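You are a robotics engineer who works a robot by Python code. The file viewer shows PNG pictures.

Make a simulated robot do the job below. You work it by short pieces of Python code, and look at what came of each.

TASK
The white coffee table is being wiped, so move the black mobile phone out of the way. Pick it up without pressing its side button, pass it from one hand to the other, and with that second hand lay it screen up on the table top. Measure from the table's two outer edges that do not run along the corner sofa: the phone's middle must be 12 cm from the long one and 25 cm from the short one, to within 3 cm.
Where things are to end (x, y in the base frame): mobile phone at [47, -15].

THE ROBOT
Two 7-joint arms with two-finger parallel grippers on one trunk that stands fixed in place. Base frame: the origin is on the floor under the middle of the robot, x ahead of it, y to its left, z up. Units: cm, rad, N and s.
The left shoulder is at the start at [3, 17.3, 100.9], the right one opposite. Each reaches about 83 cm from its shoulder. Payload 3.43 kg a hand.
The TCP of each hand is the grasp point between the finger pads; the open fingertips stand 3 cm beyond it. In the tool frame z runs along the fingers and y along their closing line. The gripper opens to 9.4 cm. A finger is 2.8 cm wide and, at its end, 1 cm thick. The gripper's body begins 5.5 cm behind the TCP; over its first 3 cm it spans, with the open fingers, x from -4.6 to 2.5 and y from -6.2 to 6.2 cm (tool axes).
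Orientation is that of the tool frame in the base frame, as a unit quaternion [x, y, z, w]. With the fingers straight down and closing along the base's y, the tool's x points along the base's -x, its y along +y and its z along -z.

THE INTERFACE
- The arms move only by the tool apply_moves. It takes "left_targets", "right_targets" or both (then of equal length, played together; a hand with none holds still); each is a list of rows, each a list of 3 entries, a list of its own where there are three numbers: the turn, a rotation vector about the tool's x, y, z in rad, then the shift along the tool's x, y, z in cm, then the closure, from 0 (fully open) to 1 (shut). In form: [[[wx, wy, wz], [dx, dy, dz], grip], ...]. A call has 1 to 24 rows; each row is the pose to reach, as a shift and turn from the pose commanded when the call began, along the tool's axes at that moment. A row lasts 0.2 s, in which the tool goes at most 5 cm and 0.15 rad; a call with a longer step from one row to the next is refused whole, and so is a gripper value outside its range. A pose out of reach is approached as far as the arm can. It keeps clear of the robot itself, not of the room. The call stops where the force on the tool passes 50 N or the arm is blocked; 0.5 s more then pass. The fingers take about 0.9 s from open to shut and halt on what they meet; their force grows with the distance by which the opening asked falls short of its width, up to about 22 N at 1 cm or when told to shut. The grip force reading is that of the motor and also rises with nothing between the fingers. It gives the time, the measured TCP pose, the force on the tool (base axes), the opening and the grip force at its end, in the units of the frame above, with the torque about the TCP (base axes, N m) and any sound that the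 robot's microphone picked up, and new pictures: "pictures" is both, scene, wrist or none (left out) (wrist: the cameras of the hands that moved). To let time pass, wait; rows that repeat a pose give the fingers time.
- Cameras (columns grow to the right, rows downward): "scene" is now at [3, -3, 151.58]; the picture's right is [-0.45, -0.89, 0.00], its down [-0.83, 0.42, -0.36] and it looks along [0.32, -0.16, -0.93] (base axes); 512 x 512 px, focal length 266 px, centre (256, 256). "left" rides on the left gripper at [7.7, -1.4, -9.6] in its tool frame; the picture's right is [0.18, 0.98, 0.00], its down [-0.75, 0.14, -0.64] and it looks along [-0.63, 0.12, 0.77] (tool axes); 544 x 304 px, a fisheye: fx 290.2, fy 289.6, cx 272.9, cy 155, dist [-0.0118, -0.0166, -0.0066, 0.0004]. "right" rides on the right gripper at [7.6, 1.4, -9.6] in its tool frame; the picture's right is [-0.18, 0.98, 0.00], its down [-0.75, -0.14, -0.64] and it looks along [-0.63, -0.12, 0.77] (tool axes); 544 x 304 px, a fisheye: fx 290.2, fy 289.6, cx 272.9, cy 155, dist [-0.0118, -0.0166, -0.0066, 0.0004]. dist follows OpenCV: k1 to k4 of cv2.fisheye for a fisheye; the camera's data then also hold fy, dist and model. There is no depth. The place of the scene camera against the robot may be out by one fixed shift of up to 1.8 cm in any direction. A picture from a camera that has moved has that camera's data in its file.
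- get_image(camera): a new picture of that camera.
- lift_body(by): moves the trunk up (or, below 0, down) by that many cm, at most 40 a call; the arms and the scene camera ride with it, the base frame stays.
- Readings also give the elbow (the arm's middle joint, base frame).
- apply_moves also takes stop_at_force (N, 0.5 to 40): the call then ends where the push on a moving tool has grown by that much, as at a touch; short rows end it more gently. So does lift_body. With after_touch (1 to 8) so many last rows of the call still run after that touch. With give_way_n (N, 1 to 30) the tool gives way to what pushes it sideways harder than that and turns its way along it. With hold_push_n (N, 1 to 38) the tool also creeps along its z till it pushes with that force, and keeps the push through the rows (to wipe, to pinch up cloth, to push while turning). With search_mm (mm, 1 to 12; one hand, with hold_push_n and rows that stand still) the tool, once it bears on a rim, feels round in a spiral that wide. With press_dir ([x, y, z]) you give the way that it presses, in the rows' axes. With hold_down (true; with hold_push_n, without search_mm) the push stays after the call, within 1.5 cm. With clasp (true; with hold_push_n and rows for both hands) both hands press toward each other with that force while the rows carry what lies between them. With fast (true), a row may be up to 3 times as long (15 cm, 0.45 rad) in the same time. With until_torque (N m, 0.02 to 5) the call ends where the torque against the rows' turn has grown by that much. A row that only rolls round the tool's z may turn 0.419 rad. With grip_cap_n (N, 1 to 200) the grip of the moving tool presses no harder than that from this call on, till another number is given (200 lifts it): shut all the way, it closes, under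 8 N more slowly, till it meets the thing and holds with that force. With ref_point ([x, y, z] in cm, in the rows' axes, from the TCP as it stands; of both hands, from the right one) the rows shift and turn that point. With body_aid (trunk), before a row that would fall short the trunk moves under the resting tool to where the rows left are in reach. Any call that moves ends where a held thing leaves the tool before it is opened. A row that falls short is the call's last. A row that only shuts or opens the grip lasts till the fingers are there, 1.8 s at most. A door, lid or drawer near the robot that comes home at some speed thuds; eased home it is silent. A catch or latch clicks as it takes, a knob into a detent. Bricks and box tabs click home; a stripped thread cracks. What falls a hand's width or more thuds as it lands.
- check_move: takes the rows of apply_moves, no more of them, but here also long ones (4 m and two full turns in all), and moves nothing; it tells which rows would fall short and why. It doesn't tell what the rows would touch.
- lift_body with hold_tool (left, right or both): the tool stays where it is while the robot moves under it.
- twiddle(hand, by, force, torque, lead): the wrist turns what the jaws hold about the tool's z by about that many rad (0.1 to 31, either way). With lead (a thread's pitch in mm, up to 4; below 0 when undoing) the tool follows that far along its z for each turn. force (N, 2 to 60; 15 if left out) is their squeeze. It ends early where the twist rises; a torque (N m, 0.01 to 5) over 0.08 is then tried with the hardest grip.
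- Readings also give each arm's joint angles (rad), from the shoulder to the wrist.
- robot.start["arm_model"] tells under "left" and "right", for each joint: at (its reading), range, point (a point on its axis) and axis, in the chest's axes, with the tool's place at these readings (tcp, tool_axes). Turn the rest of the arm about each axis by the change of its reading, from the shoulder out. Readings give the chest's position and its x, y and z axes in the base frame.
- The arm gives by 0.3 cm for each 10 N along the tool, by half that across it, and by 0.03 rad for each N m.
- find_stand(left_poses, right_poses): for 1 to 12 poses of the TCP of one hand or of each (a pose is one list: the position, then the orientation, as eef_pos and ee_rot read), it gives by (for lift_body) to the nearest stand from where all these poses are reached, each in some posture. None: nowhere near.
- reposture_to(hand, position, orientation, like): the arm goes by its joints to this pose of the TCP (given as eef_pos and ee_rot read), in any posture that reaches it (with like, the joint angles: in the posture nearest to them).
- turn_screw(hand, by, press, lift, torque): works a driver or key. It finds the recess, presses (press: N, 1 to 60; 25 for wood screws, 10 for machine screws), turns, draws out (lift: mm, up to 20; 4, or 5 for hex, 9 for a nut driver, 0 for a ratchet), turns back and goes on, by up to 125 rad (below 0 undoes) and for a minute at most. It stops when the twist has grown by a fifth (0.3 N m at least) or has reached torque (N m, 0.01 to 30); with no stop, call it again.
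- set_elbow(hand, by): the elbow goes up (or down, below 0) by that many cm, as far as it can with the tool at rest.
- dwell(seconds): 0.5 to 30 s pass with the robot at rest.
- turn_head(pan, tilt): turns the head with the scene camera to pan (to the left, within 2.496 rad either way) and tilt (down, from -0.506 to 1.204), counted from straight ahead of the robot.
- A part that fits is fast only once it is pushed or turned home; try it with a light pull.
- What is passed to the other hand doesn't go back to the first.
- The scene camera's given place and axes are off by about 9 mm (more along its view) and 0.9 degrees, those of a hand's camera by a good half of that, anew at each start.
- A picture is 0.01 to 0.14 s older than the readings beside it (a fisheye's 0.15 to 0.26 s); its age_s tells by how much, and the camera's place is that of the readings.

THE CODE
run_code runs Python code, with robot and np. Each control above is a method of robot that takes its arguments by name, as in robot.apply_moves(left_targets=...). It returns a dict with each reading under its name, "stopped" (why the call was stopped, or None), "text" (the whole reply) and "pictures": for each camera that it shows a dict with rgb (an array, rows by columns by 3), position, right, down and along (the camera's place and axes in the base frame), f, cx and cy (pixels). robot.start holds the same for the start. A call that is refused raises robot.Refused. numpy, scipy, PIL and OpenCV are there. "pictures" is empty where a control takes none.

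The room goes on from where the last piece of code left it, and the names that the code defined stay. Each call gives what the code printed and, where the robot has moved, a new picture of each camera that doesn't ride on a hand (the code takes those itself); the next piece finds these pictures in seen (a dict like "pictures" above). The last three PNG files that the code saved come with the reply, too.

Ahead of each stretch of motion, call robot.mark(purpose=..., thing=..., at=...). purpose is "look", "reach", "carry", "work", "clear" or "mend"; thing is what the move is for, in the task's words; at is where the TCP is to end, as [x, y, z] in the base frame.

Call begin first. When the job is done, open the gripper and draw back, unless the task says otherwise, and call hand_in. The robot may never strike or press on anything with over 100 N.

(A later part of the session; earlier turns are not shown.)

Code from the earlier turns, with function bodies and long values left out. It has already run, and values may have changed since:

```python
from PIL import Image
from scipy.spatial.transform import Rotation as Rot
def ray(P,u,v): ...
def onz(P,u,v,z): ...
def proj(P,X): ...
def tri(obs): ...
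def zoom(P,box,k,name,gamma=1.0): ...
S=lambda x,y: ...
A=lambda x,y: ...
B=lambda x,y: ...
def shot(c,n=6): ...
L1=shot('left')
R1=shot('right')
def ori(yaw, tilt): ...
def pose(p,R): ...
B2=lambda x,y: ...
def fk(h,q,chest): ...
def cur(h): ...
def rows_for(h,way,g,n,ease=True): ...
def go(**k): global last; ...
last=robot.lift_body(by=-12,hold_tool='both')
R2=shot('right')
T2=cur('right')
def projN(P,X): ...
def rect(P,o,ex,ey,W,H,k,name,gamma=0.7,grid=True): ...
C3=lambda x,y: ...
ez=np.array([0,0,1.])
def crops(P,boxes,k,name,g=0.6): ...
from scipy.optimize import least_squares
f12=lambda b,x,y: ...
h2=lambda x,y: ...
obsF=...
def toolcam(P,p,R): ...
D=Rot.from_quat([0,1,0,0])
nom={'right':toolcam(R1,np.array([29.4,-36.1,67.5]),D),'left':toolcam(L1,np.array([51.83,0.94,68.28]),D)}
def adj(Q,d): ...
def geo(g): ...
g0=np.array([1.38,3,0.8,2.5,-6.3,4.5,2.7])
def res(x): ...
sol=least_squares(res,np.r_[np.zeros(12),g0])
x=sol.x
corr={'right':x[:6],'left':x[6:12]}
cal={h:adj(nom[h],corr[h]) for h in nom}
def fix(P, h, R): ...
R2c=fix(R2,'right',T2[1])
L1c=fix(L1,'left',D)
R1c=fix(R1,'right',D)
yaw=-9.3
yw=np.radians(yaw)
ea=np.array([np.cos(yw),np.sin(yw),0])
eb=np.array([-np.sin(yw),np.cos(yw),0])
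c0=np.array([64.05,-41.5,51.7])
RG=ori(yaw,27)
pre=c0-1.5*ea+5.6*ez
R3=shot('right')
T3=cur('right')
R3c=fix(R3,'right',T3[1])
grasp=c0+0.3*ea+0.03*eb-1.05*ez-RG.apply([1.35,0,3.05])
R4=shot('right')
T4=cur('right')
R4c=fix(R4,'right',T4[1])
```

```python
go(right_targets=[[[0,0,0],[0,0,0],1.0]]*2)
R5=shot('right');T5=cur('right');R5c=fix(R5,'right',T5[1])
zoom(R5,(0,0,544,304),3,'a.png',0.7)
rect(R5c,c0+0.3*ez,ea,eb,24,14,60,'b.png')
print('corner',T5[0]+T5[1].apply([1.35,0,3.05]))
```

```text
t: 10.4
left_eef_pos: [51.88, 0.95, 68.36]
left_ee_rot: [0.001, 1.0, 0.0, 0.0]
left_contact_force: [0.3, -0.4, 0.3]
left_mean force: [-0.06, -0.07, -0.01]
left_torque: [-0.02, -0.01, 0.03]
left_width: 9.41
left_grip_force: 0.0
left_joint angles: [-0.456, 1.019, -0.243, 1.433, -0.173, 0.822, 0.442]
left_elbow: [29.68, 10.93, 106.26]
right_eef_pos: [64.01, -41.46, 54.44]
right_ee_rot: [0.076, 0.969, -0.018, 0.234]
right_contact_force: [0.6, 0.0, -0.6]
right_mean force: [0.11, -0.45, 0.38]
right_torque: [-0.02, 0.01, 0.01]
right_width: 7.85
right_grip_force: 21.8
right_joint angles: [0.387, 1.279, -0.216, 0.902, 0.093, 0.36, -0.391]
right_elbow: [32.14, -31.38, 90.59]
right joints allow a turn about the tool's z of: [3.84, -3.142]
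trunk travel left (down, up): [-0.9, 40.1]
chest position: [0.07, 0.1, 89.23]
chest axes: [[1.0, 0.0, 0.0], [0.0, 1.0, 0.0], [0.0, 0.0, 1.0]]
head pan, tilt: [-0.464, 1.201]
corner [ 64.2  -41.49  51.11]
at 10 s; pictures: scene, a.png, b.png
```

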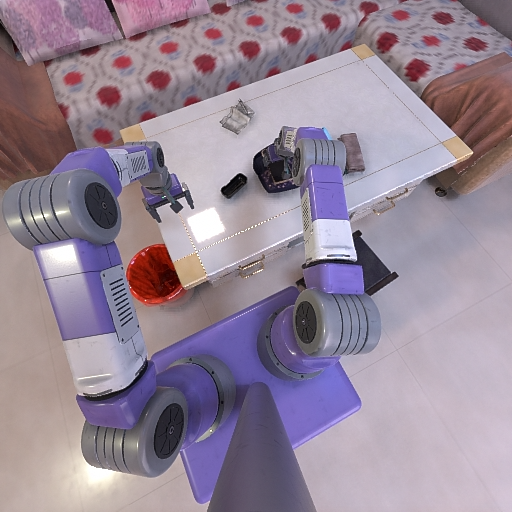

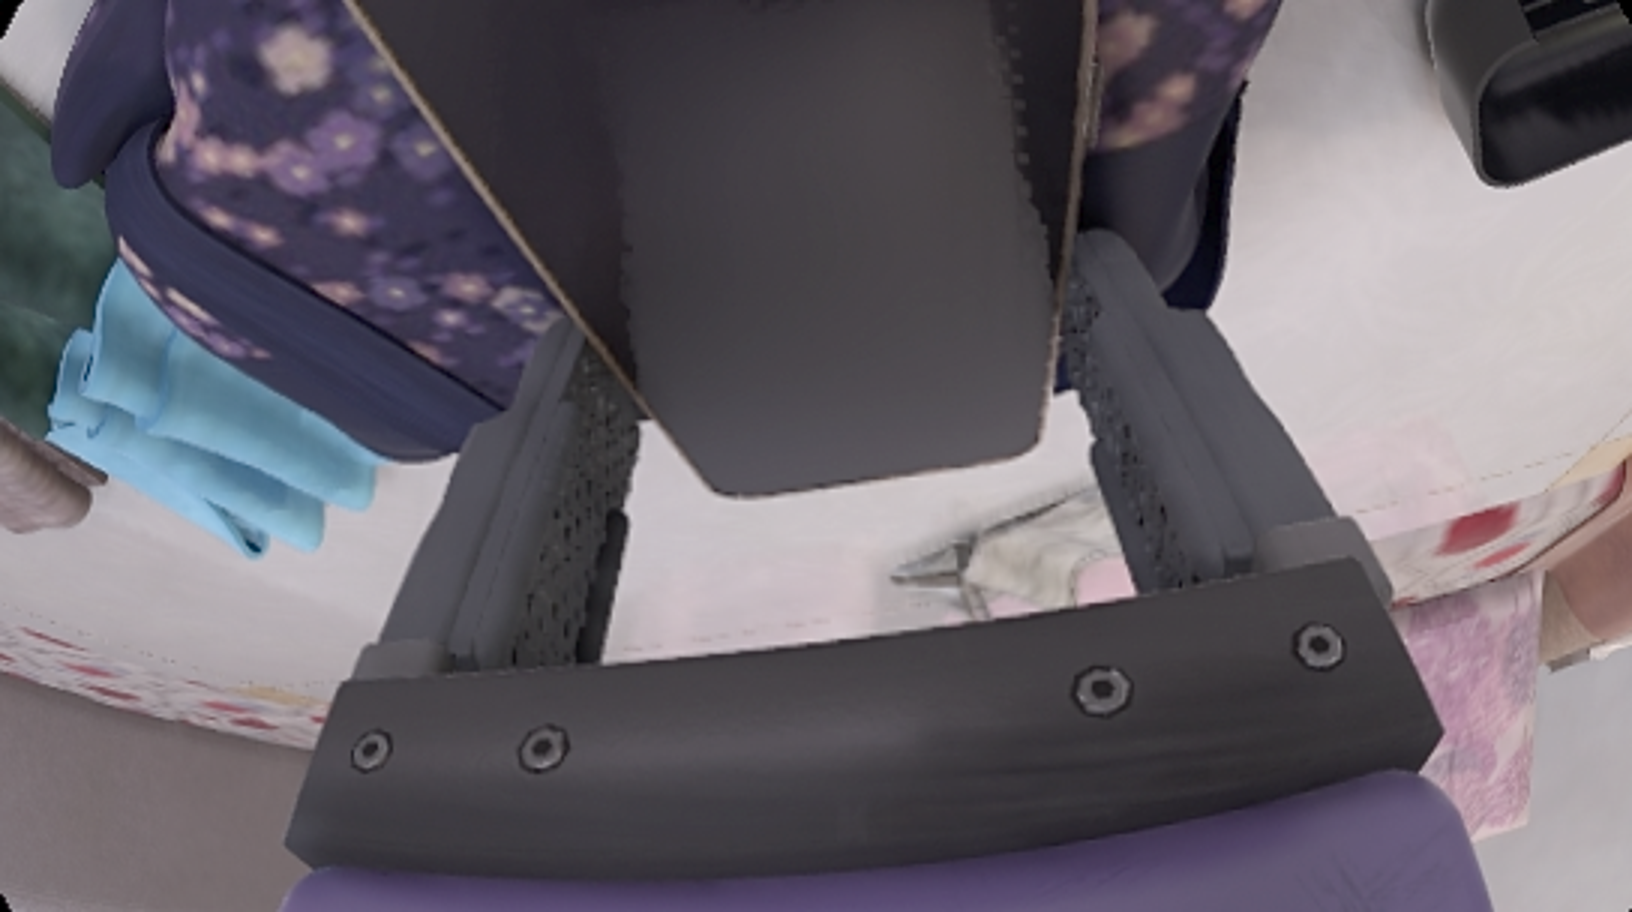

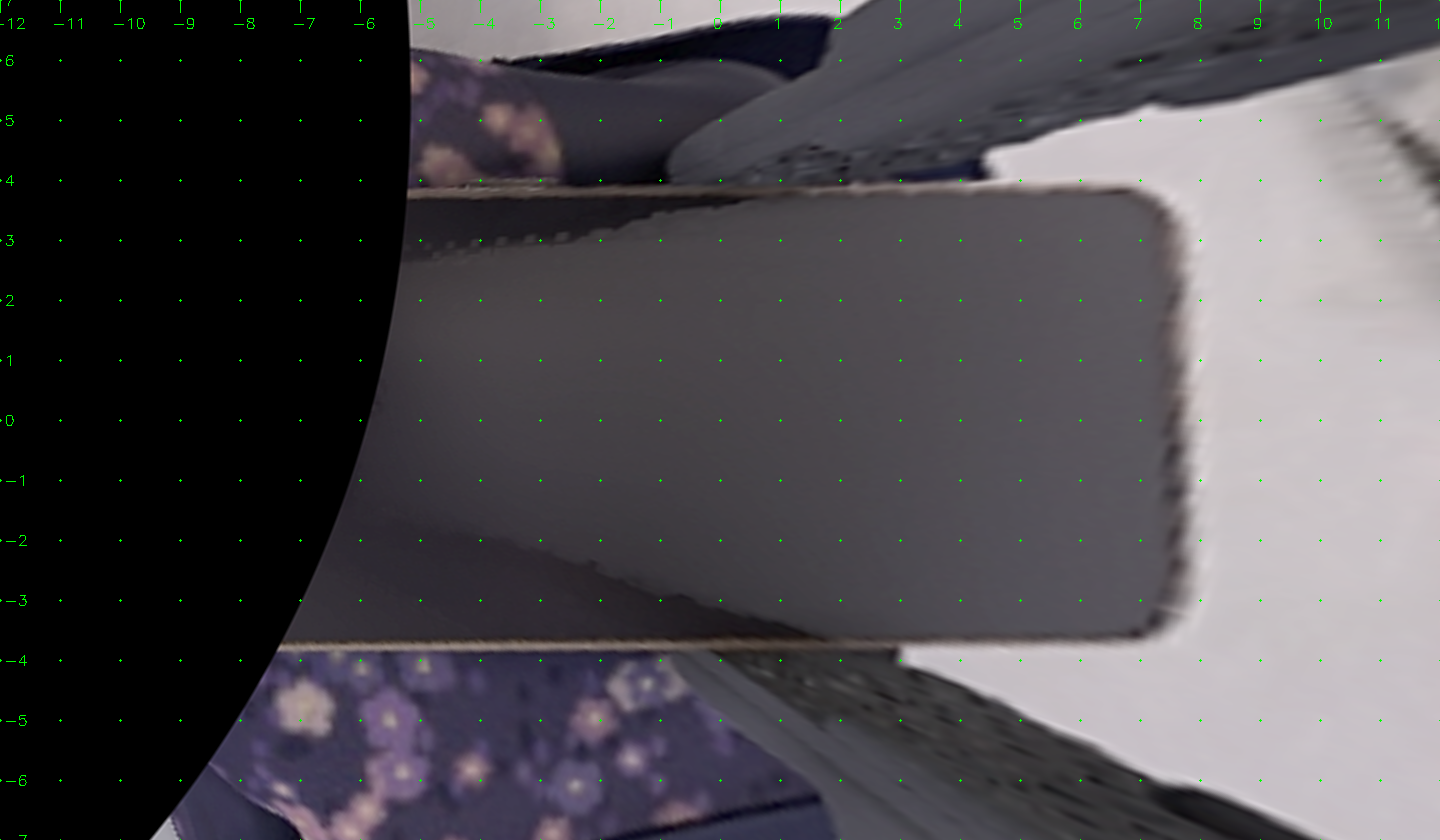

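```python
# phone frame (x to the far end, z out of the screen, origin at the screen's middle) in the right tool
Rph=Rot.from_euler('z',-9.0,degrees=True);pph=c0-0.36*ea+0.05*eb+0.28*ez
inR=(T5[1].inv().apply(pph-T5[0]),T5[1].inv()*Rph)
print(inR[0],inR[1].as_matrix())
HY=70
Hp=np.array([47,-15,58.]);HR=Rot.from_euler('z',HY,degrees=True)
RH=ori(HY,27.2);pH=Hp-RH.apply(inR[0]);print(pH)
robot.mark(purpose='carry',thing='black mobile phone',at=pH.round(1).tolist())
go(right_targets=rows_for('right',[(T5[0]+[-0.2,0,3],T5[1]),(T5[0]+[-1.5,0.6,7],T5[1])],1,6))
R6=shot('right');T6=cur('right');R6c=fix(R6,'right',T6[1])
zoom(R6,(0,0,544,304),3,'a.png',0.7)
def tcam(P,h):
    Q=dict(cal[h]);Q['rgb']=P['rgb'];return Q
Mi=inR[1].as_matrix()
rect(tcam(R6,'right'),inR[0],Mi[:,0],Mi[:,1],24,14,60,'b.png')
rect(tcam(R5,'right'),inR[0],Mi[:,0],Mi[:,1],24,14,60,'c.png')
```

```text
[1.4  0.02 2.05] [[-0.89 -0.   -0.46]
 [-0.    1.    0.  ]
 [ 0.46  0.   -0.89]]
[ 47.12 -14.71  60.46]
t: 12.1
left_eef_pos: [51.89, 0.95, 68.35]
left_ee_rot: [0.001, 1.0, 0.0, 0.0]
left_contact_force: [-0.3, -0.4, 0.6]
left_torque: [-0.01, -0.01, -0.02]
left_width: 9.41
left_grip_force: 0.2
left_joint angles: [-0.456, 1.019, -0.243, 1.431, -0.173, 0.824, 0.442]
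left_elbow: [29.68, 10.93, 106.26]
right_eef_pos: [62.53, -40.91, 61.37]
right_ee_rot: [0.076, 0.969, -0.018, 0.234]
right_contact_force: [-0.2, 0.4, -1.3]
right_torque: [0.0, -0.03, 0.01]
right_width: 7.85
right_grip_force: 21.8
right_joint angles: [0.319, 1.052, -0.241, 1.166, 0.082, 0.332, -0.372]
right_elbow: [31.08, -31.23, 98.0]
right joints allow a turn about the tool's z of: [4.014, -3.316]
trunk travel left (down, up): [-0.9, 40.1]
chest position: [0.08, 0.09, 89.23]
chest axes: [[1.0, 0.0, -0.0002], [0.0, 1.0, 0.0001], [0.0002, -0.0001, 1.0]]
head pan, tilt: [-0.464, 1.201]
at 12 s; pictures: scene, a.png, b.png, c.png
```

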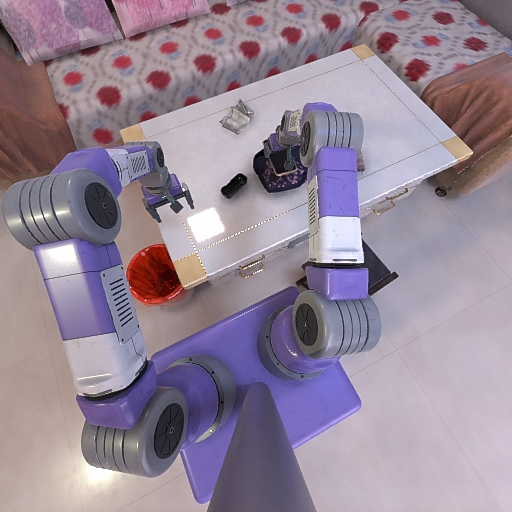

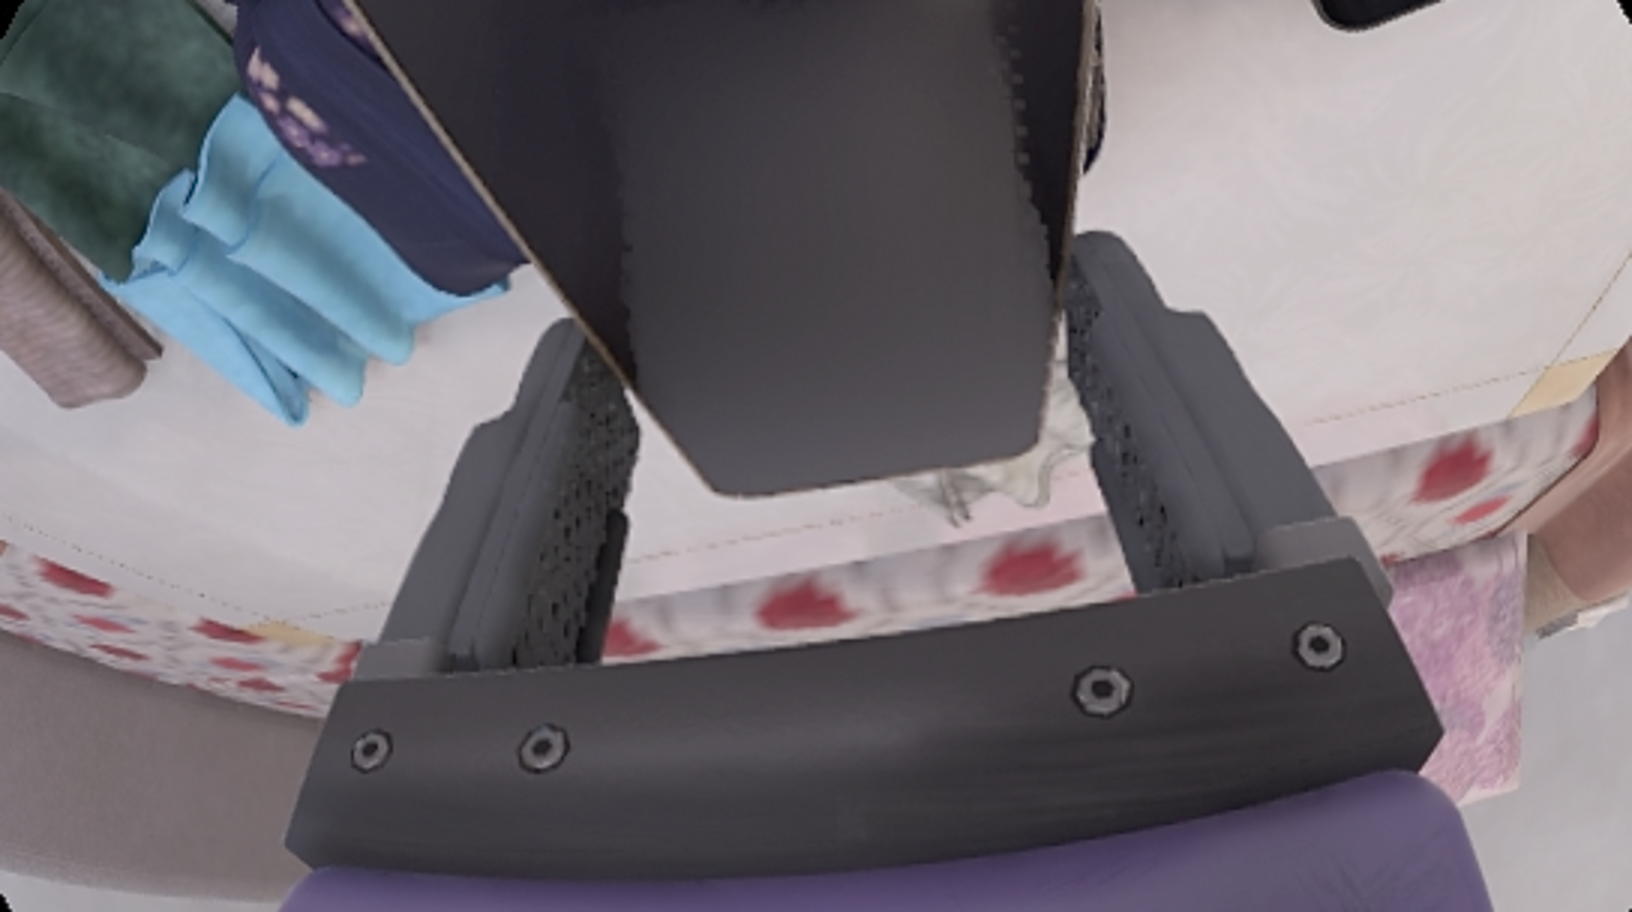

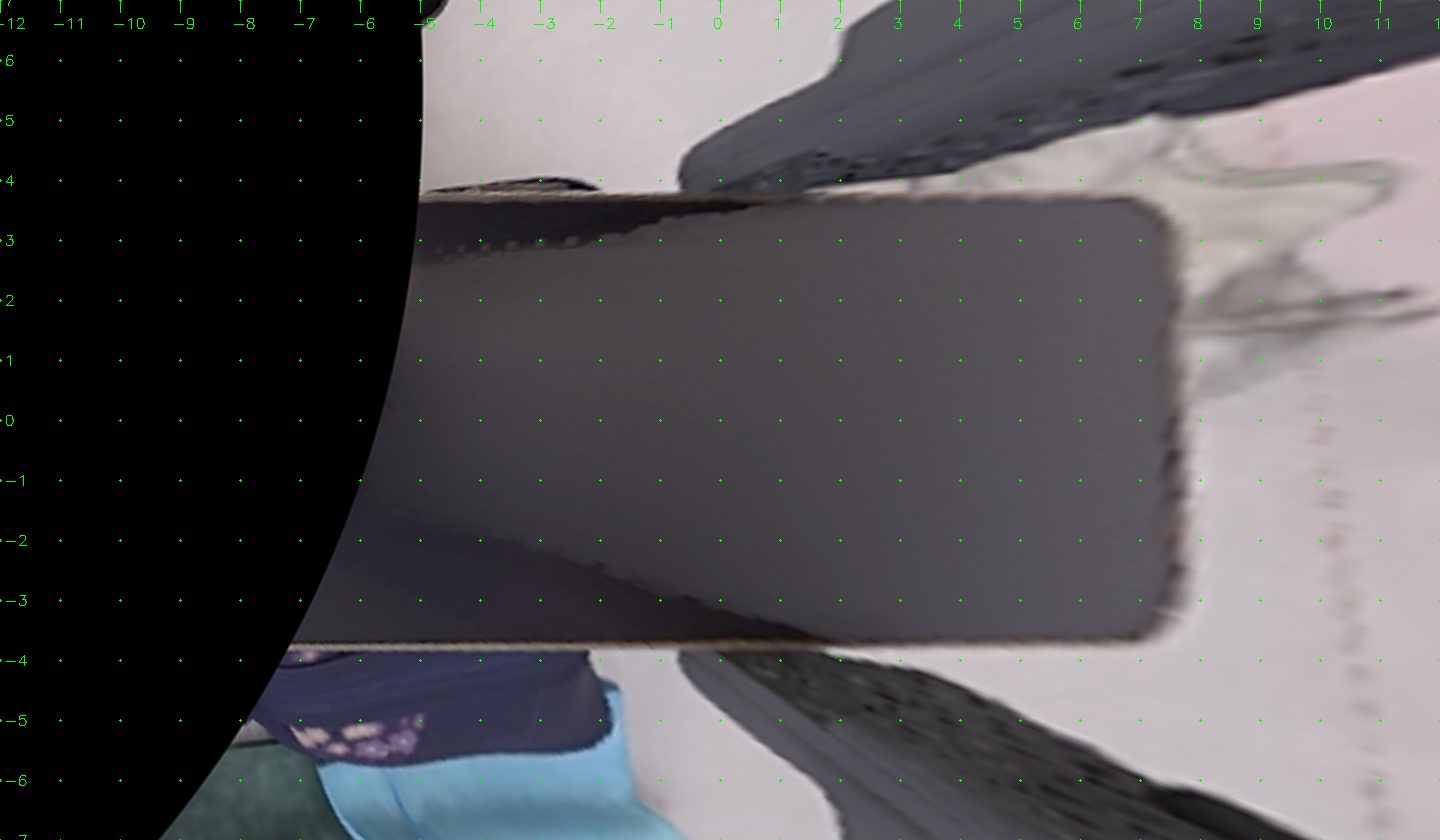

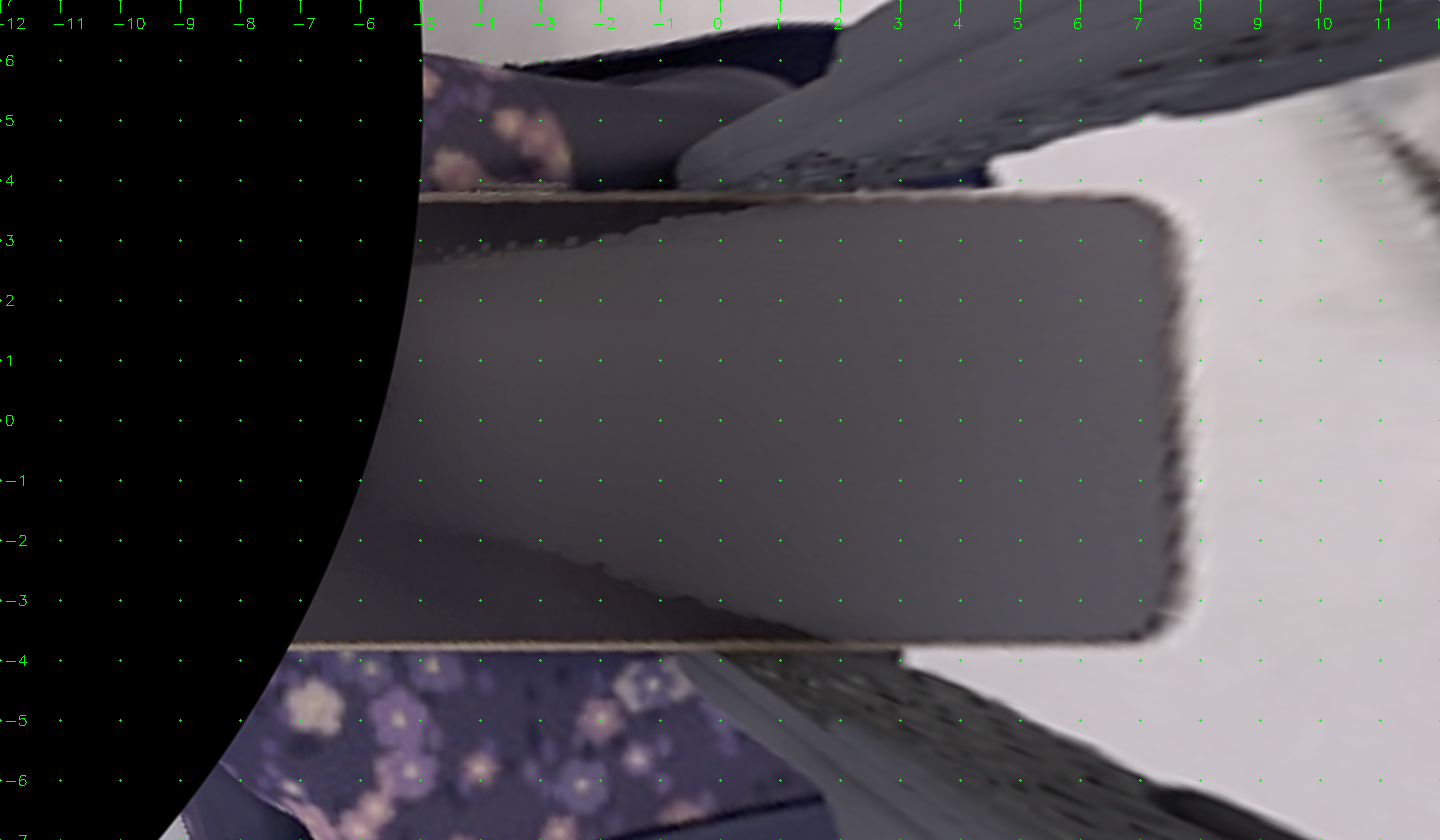

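```python
inR=(inR[0]+inR[1].apply([0,0,-0.12]),inR[1])
RH=HR*inR[1].inv();pH=Hp-RH.apply(inR[0])
RL=ori(HY-180,20)
def lgrasp(s,h,R=RL,Hp=Hp,HR=HR): return Hp+HR.apply([s,0,h])-R.apply([1.35,0,3.05])
gL=lgrasp(6.2,-1.0);preL=lgrasp(11.0,4.0)
print(pH,gL,preL)
mid=(np.array([53.0,-29.5,62.0]),ori(30,27.2))
midL=(np.array([52.0,0.5,67.5]),ori(-65,14))
rr=rows_for('right',[mid,(pH,RH)],1,18);rl=rows_for('left',[midL,(preL,RL)],0,18)
print(robot.check_move(right_targets=rr+[rr[-1]],left_targets=rl+rows_for('left',[(gL,RL)],0,1))['text'])
def ik(h,p,R,q0):
    chest=np.array([0,0.1,89.2]);q=np.array(q0)
    for it in range(200):
        def e(q):
            a,b,_=fk(h,q,chest);return np.r_[(p-a)/100,(R*b.inv()).as_rotvec()*0.3]
        e0=e(q);J=np.array([(e(q+np.eye(7)[i]*1e-5)-e0)/1e-5 for i in range(7)]).T
        d=-np.linalg.pinv(J)@e0;q=q+d*min(1,0.05/max(np.abs(d).max(),1e-9))
        if np.linalg.norm(e0)<1e-5:break
    return q,fk(h,q,chest)[2]
print(*ik('right',pH,RH,last['right_joint angles']),sep='\n');print(*ik('left',gL,RL,last['left_joint angles']),sep='\n')
```

```text
[ 47.12 -14.71  60.58] [49.04 -9.39 60.33] [50.69 -4.88 65.33]
every row is in reach
[ 0.47  0.89  0.31  1.86 -0.36  0.3  -1.2 ]
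[[  3.   -11.82  74.35]
 [  3.   -17.24  89.2 ]
 [  9.71 -22.54  93.71]
 [ 27.77 -34.   101.78]
 [ 35.01 -31.72  95.02]
 [ 43.94 -23.51  78.82]
 [ 45.02 -20.5   72.59]]
[-0.06  1.29  0.42  1.32 -0.58  0.77 -1.22]
[[ 3.   12.02 74.35]
 [ 3.   17.44 89.2 ]
 [12.29 17.81 91.87]
 [34.75 16.2  95.68]
 [42.2  10.62 91.59]
 [51.44 -2.81 79.59]
 [50.62 -5.05 73.01]]
at 12 s; pictures: scene
```

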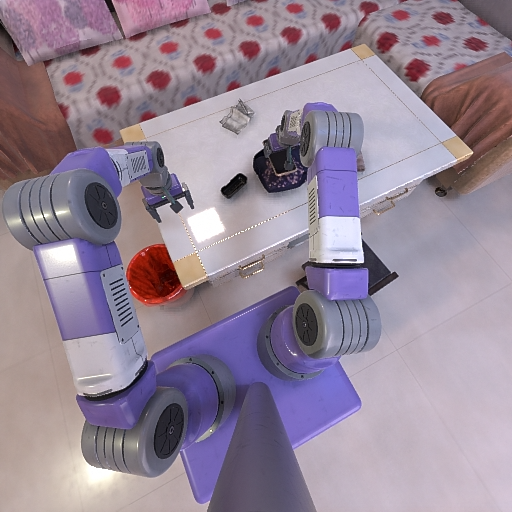

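```python
print('holder rim',tri([(R2c,*C3(1330,341)),(R4c,*C3(1503,184)),(L1c,*B(360,630))]))
robot.mark(purpose='carry',thing='black mobile phone',at=pH.round(1).tolist())
go(right_targets=rr,left_targets=rl)
R7=shot('right');L7=shot('left');T7=cur('right');U7=cur('left');S7=shot('scene',3)
Image.fromarray(np.vstack([R7['rgb'],L7['rgb']])).resize((1088,1216),Image.BICUBIC).save('a.png')
def phone_from_right():
    p,R=cur('right');return p+R.apply(inR[0]),R*inR[1]
pp,PR=phone_from_right();M=PR.as_matrix();print(pp,PR.as_euler('ZYX',degrees=True))
L7c=fix(L7,'left',U7[1]);R7c=fix(R7,'right',T7[1])
rect(L7c,pp,M[:,0],M[:,1],24,14,60,'b.png')
zoom(S7,(150,140,330,280),7,'c.png')
print(toolcam(L7c,*U7)['position'],cal['left']['position'],toolcam(R7c,*T7)['position'],cal['right']['position'])
```

```text
holder rim (array([ 64.81, -28.26,  51.06]), [np.float64(0.8991549583650094), np.float64(0.8675530703367906), np.float64(1.6365700873825464)])
t: 16.2
left_eef_pos: [50.54, -4.86, 65.34]
left_ee_rot: [0.806, 0.566, -0.142, 0.098]
left_contact_force: [-0.6, 0.3, -0.7]
left_torque: [-0.01, -0.01, 0.02]
left_width: 9.41
left_grip_force: 0.0
left_joint angles: [0.007, 1.155, 0.436, 1.368, -0.532, 0.859, -1.299]
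left_elbow: [33.71, 19.52, 99.09]
right_eef_pos: [47.33, -14.71, 60.49]
right_ee_rot: [-0.556, 0.797, 0.135, 0.193]
right_contact_force: [-0.4, -0.9, -1.9]
right_torque: [0.02, 0.0, -0.04]
right_width: 7.85
right_grip_force: 21.7
right_joint angles: [0.473, 0.899, 0.319, 1.861, -0.375, 0.302, -1.18]
right_elbow: [28.11, -33.94, 101.55]
left joints allow a turn about the tool's z of: [1.92, -5.236]
right joints allow a turn about the tool's z of: [5.411, -2.443]
trunk travel left (down, up): [-0.9, 40.1]
chest position: [0.07, 0.1, 89.23]
chest axes: [[1.0, 0.0, -0.0001], [0.0, 1.0, 0.0001], [0.0001, -0.0001, 1.0]]
head pan, tilt: [-0.464, 1.201]
[ 47.21 -14.99  57.91] [69.77 -0.1  -0.01]
[ 7.31 -1.25 -9.99] [ 7.36 -1.4  -9.99] [ 7.7   1.14 -9.72] [ 7.7   1.07 -9.62]
at 16 s; pictures: scene, a.png, b.png, c.png
```

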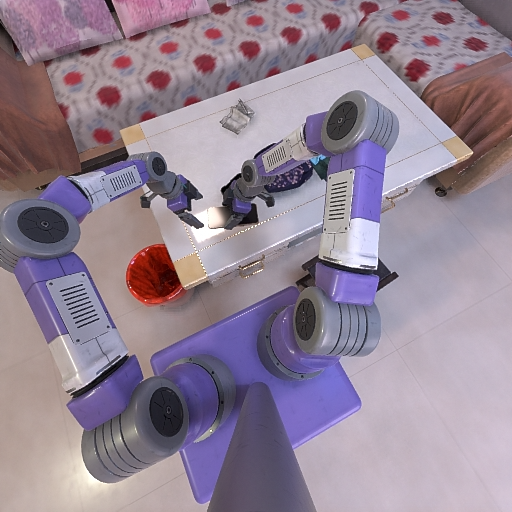

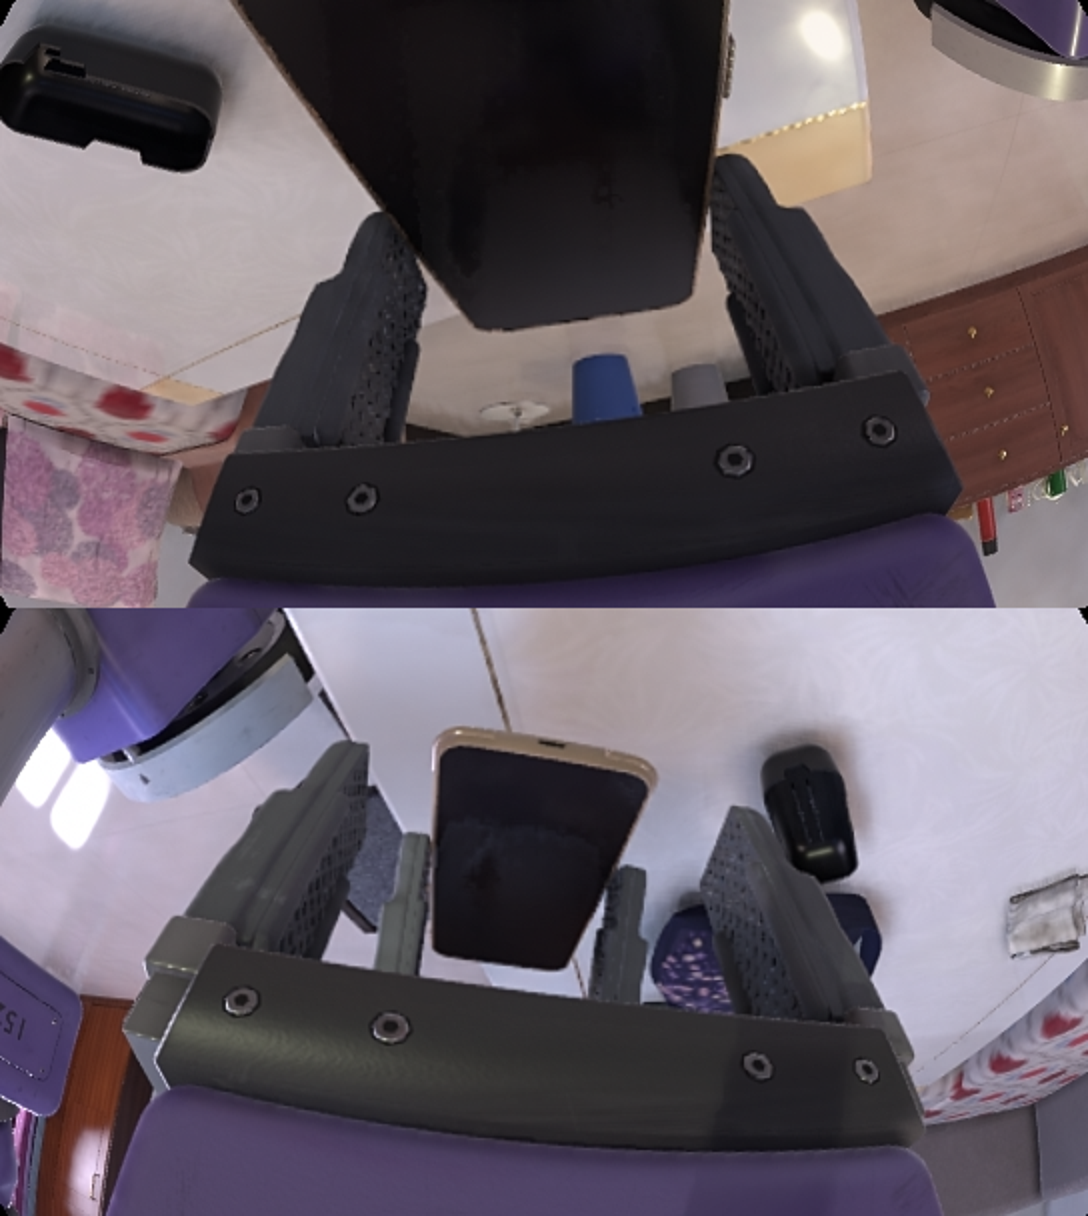

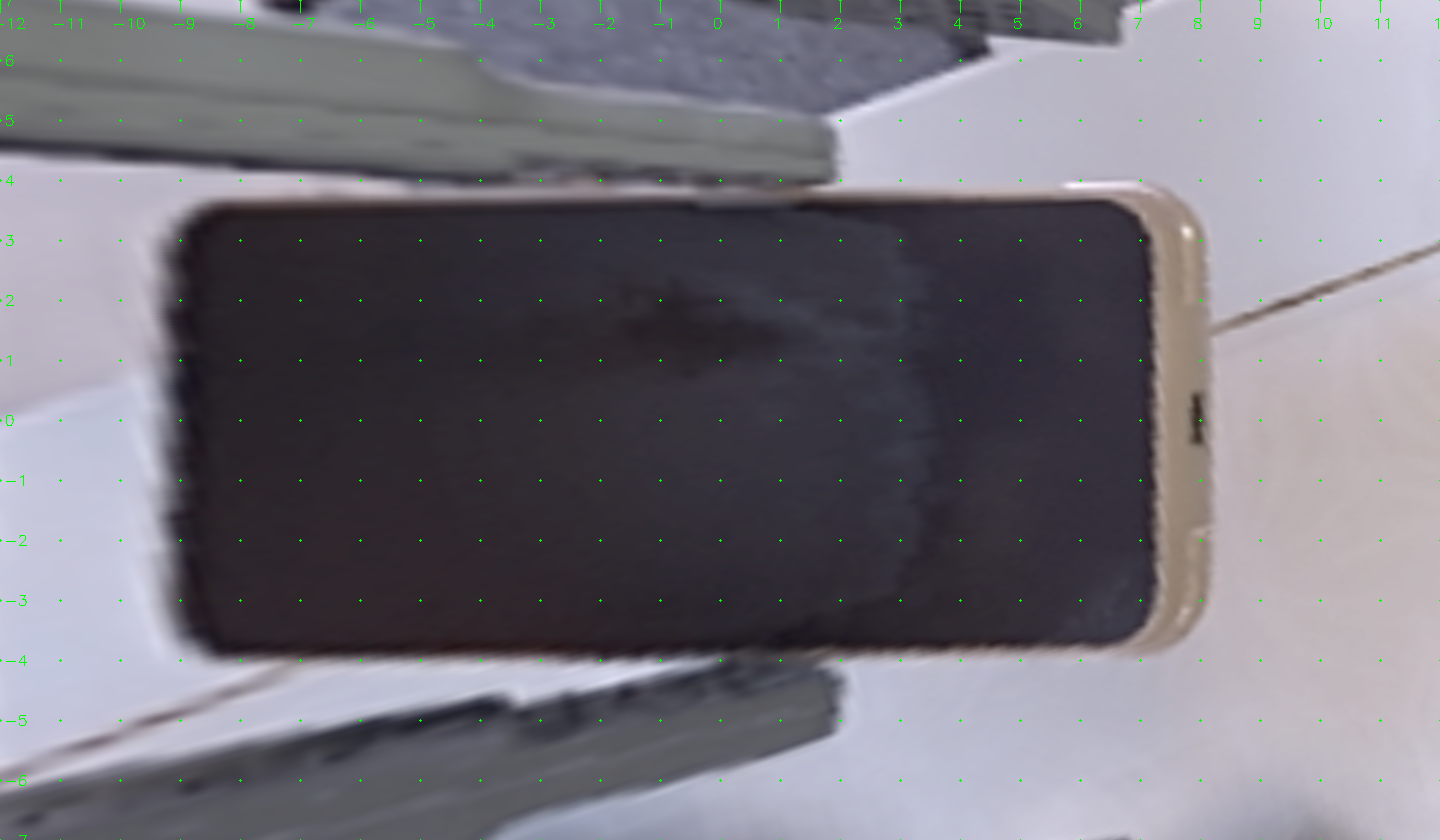

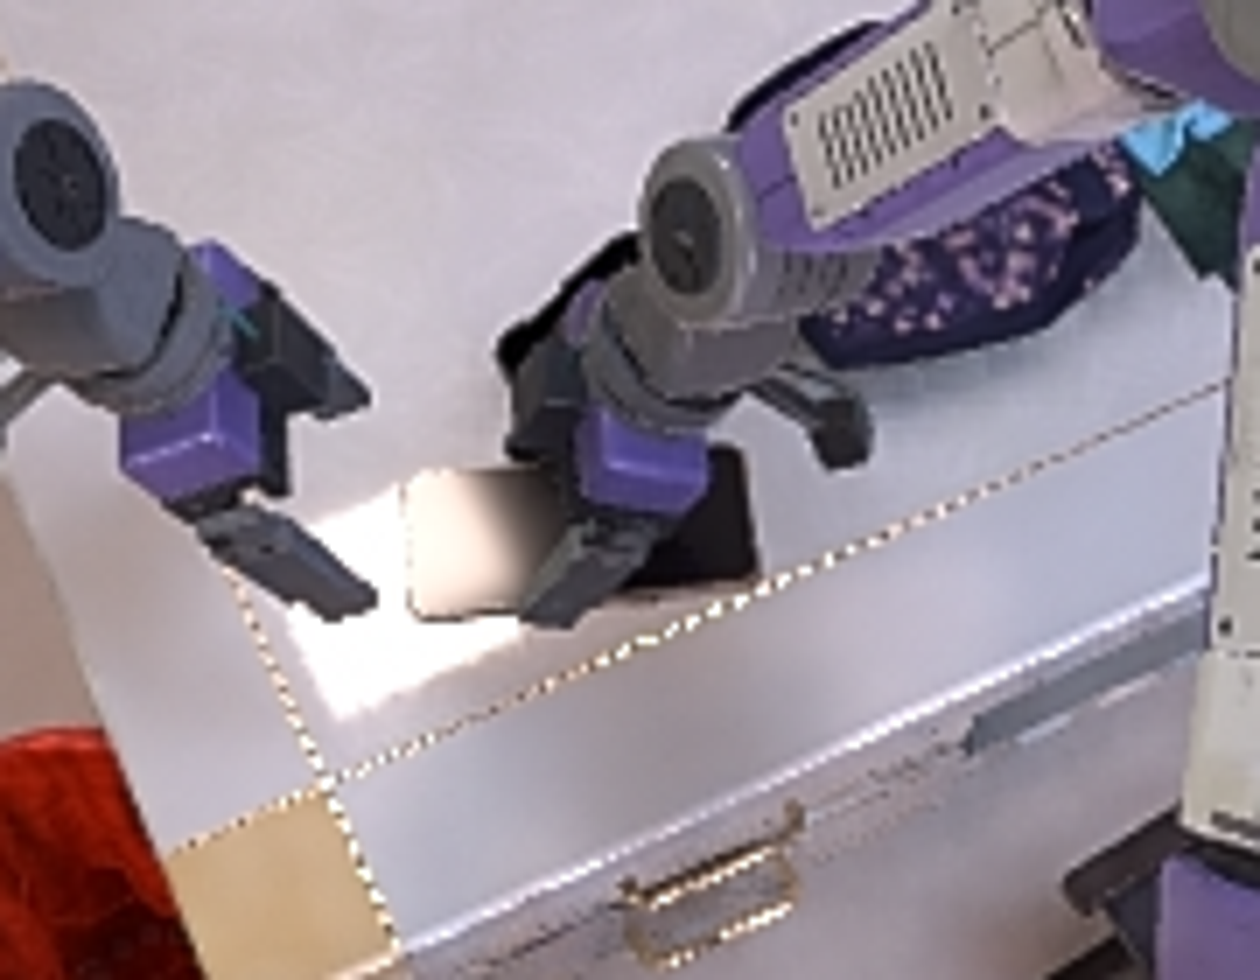

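```python
RL=ori(69.9-180,20)
gL=lgrasp(6.0,-0.9,RL,pp,PR);viaL=lgrasp(7.4,1.4,RL,pp,PR)
robot.mark(purpose='reach',thing='black mobile phone',at=gL.round(1).tolist())
go(left_targets=rows_for('left',[(viaL,RL),(gL,RL)],0,10,ease=False),stop_at_force=3)
R8=shot('right');L8=shot('left');T8=cur('right');U8=cur('left');S8=shot('scene',3)
Image.fromarray((255*(np.vstack([R8['rgb'],L8['rgb']])/255.)**0.7).astype(np.uint8)).resize((1088,1216),Image.BICUBIC).save('a.png')
pp,PR=phone_from_right();M=PR.as_matrix();print(pp,PR.as_euler('ZYX',degrees=True))
L8c=fix(L8,'left',U8[1]);R8c=fix(R8,'right',T8[1])
rect(L8c,pp+0.15*ez,M[:,0],M[:,1],24,14,60,'b.png')
zoom(S8,(170,160,290,250),10,'c.png')
print(toolcam(L8c,*U8)['position'],cal['left']['position'],gL)
print('left corner in phone',PR.inv().apply(U8[0]+U8[1].apply([1.35,0,3.05])-pp))
```

```text
t: 19.5
left_eef_pos: [49.34, -9.6, 60.22]
left_ee_rot: [0.807, 0.565, -0.142, 0.101]
left_contact_force: [0.0, 0.2, 0.7]
left_torque: [0.0, 0.01, 0.0]
left_width: 9.41
left_grip_force: 0.1
left_joint angles: [-0.075, 1.297, 0.396, 1.306, -0.559, 0.768, -1.244]
left_elbow: [34.91, 15.78, 95.7]
right_eef_pos: [47.27, -14.59, 60.68]
right_ee_rot: [-0.555, 0.797, 0.136, 0.193]
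right_contact_force: [0.2, -0.6, -2.3]
right_torque: [0.0, -0.01, 0.01]
right_width: 7.85
right_grip_force: 22.6
right_joint angles: [0.473, 0.897, 0.319, 1.864, -0.375, 0.3, -1.178]
right_elbow: [27.97, -34.3, 101.74]
left joints allow a turn about the tool's z of: [2.094, -5.236]
trunk travel left (down, up): [-0.9, 40.1]
chest position: [0.08, 0.1, 89.23]
chest axes: [[1.0, 0.0, -0.0001], [0.0, 1.0, 0.0], [0.0001, 0.0, 1.0]]
head pan, tilt: [-0.464, 1.201]
[ 47.14 -14.87  58.1 ] [69.7  -0.18  0.11]
[  7.32  -1.37 -10.17] [ 7.36 -1.4  -9.99] [49.2  -9.57 60.35]
left corner in phone [ 5.92 -0.24 -1.23]
at 20 s; pictures: scene, a.png, b.png, c.png
```

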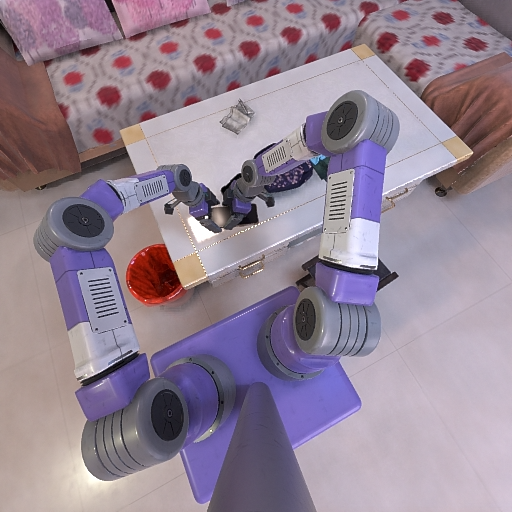

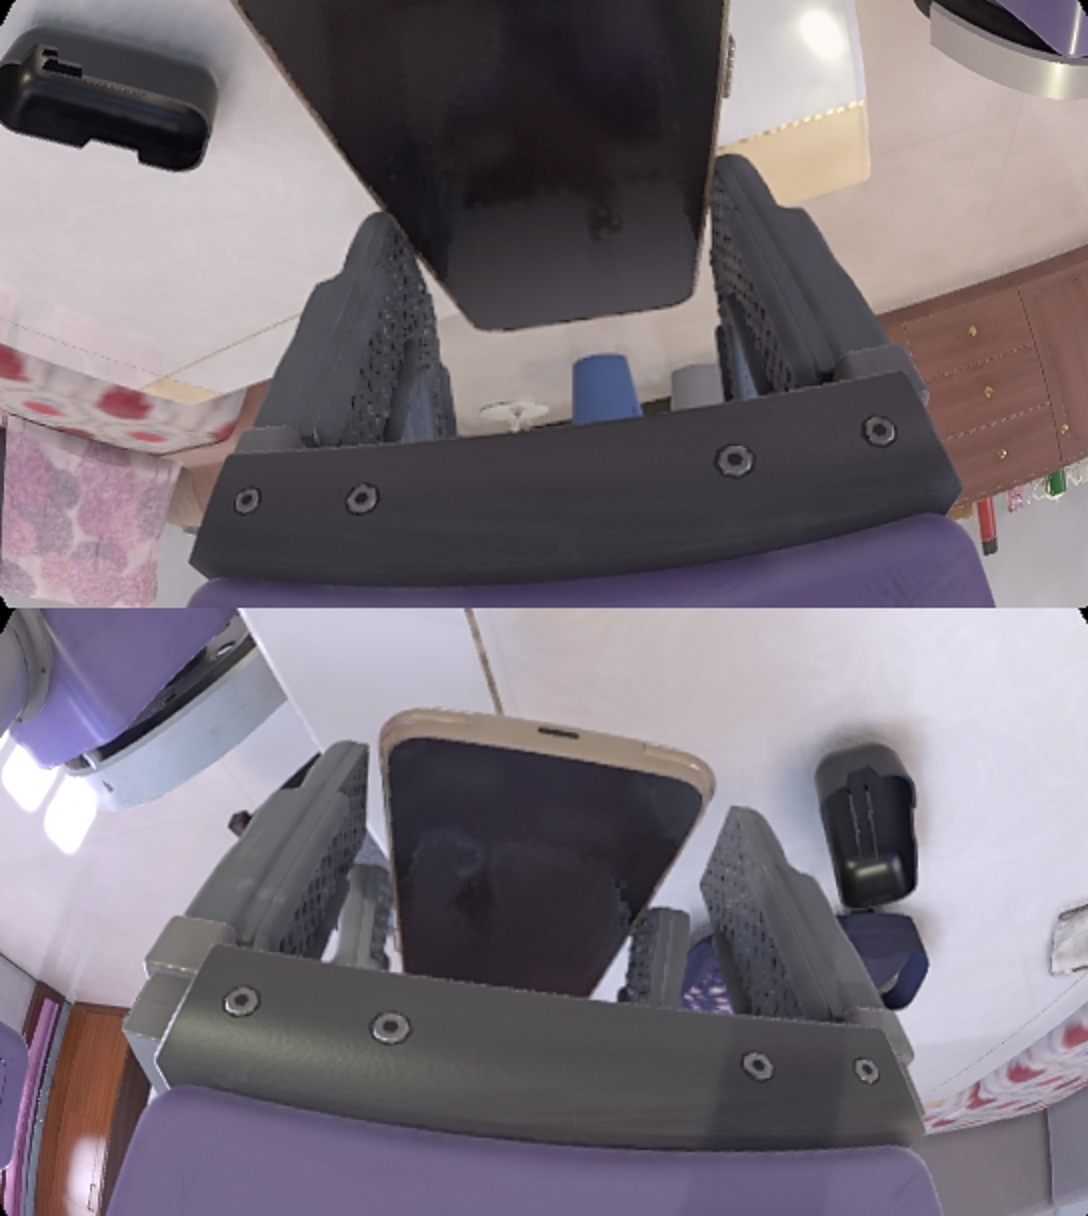

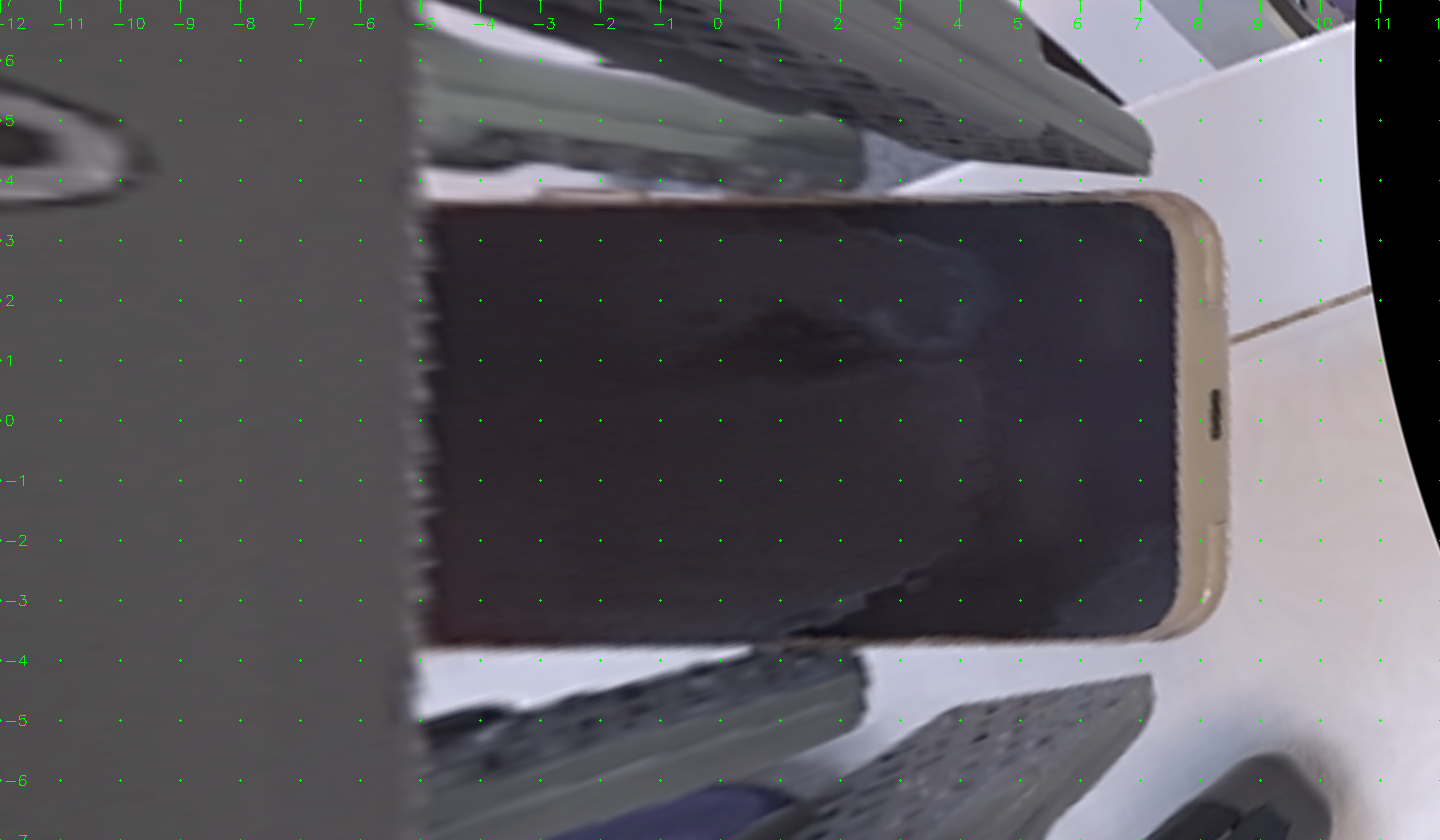

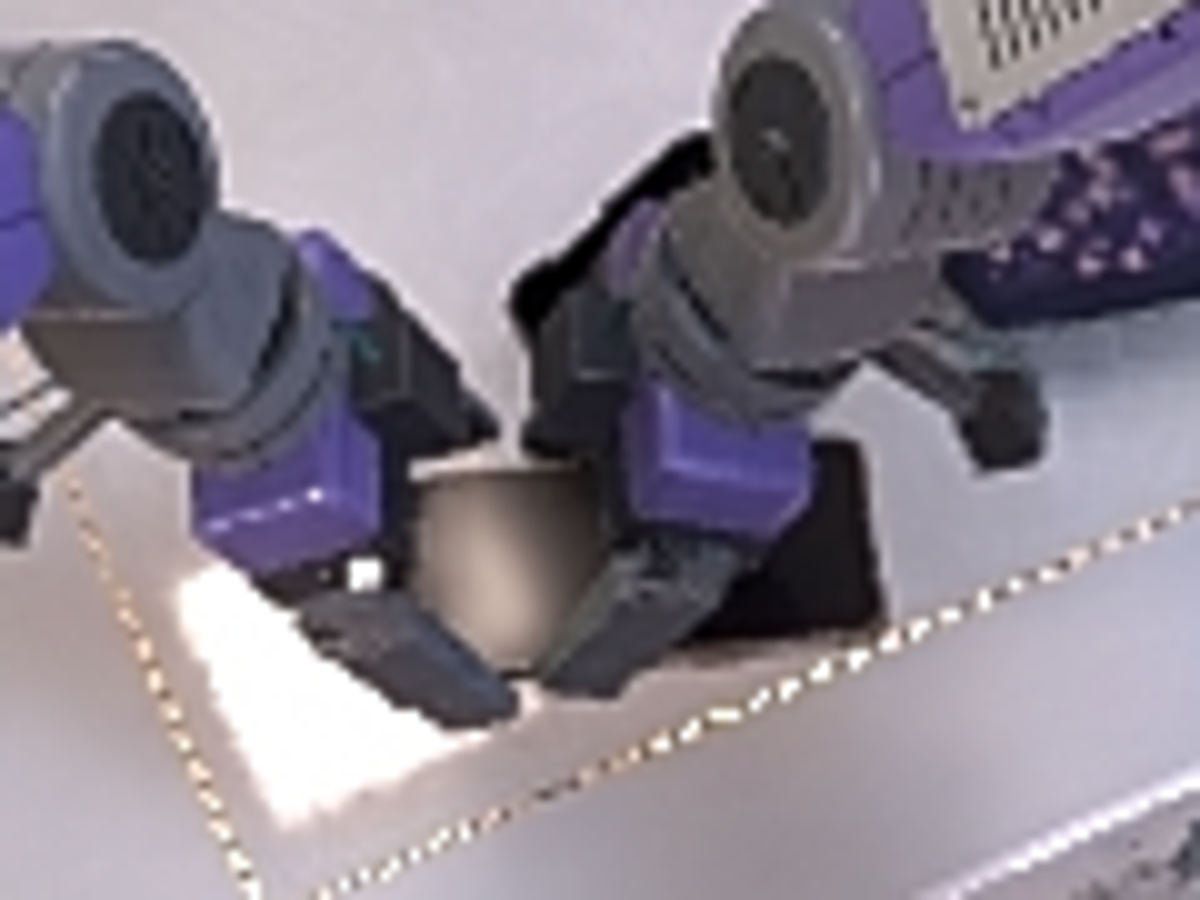

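```python
go(left_targets=[[[0,0,0],[0,-0.18,0],1.0]]*4)
R9=shot('right');L9=shot('left');T9=cur('right');U9=cur('left');S9=shot('scene',3)
Image.fromarray((255*(np.vstack([R9['rgb'],L9['rgb']])/255.)**0.7).astype(np.uint8)).resize((1088,1216),Image.BICUBIC).save('a.png')
pp,PR=phone_from_right();M=PR.as_matrix();print(pp,PR.as_euler('ZYX',degrees=True))
inL=(U9[1].inv().apply(pp+PR.apply([-0.6,0,0])-U9[0]),U9[1].inv()*PR);Mi=inL[1].as_matrix();print(inL[0])
rect(tcam(L9,'left'),inL[0],Mi[:,0],Mi[:,1],24,14,60,'b.png')
zoom(S9,(170,160,290,250),10,'c.png')
print('left corner in phone',PR.inv().apply(U9[0]+U9[1].apply([1.35,0,3.05])-pp))
```

```text
t: 20.7
left_eef_pos: [49.11, -9.47, 60.25]
left_ee_rot: [0.807, 0.564, -0.142, 0.099]
left_contact_force: [-0.6, 0.8, 0.4]
left_mean force: [-0.74, 0.4, 0.2]
left_torque: [-0.02, 0.03, 0.01]
left_width: 7.85
left_grip_force: 21.8
left_joint angles: [-0.073, 1.292, 0.396, 1.316, -0.559, 0.764, -1.243]
left_elbow: [34.82, 15.53, 95.83]
right_eef_pos: [47.28, -14.61, 60.67]
right_ee_rot: [-0.556, 0.798, 0.135, 0.192]
right_contact_force: [0.7, -0.6, -2.0]
right_mean force: [0.76, -0.09, -2.3]
right_torque: [0.01, -0.04, -0.03]
right_width: 7.85
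right_grip_force: 21.8
right_joint angles: [0.471, 0.897, 0.319, 1.864, -0.374, 0.298, -1.176]
right_elbow: [27.97, -34.3, 101.74]
left joints allow a turn about the tool's z of: [2.094, -5.236]
trunk travel left (down, up): [-0.9, 40.1]
chest position: [0.08, 0.1, 89.23]
chest axes: [[1.0, 0.0, -0.0001], [0.0, 1.0, 0.0], [0.0001, 0.0, 1.0]]
head pan, tilt: [-0.464, 1.201]
[ 47.15 -14.9   58.09] [69.72  0.01  0.07]
[-5.25  0.02  4.2 ]
left corner in phone [ 6.    0.04 -1.17]
at 21 s; pictures: scene, a.png, b.png, c.png
```

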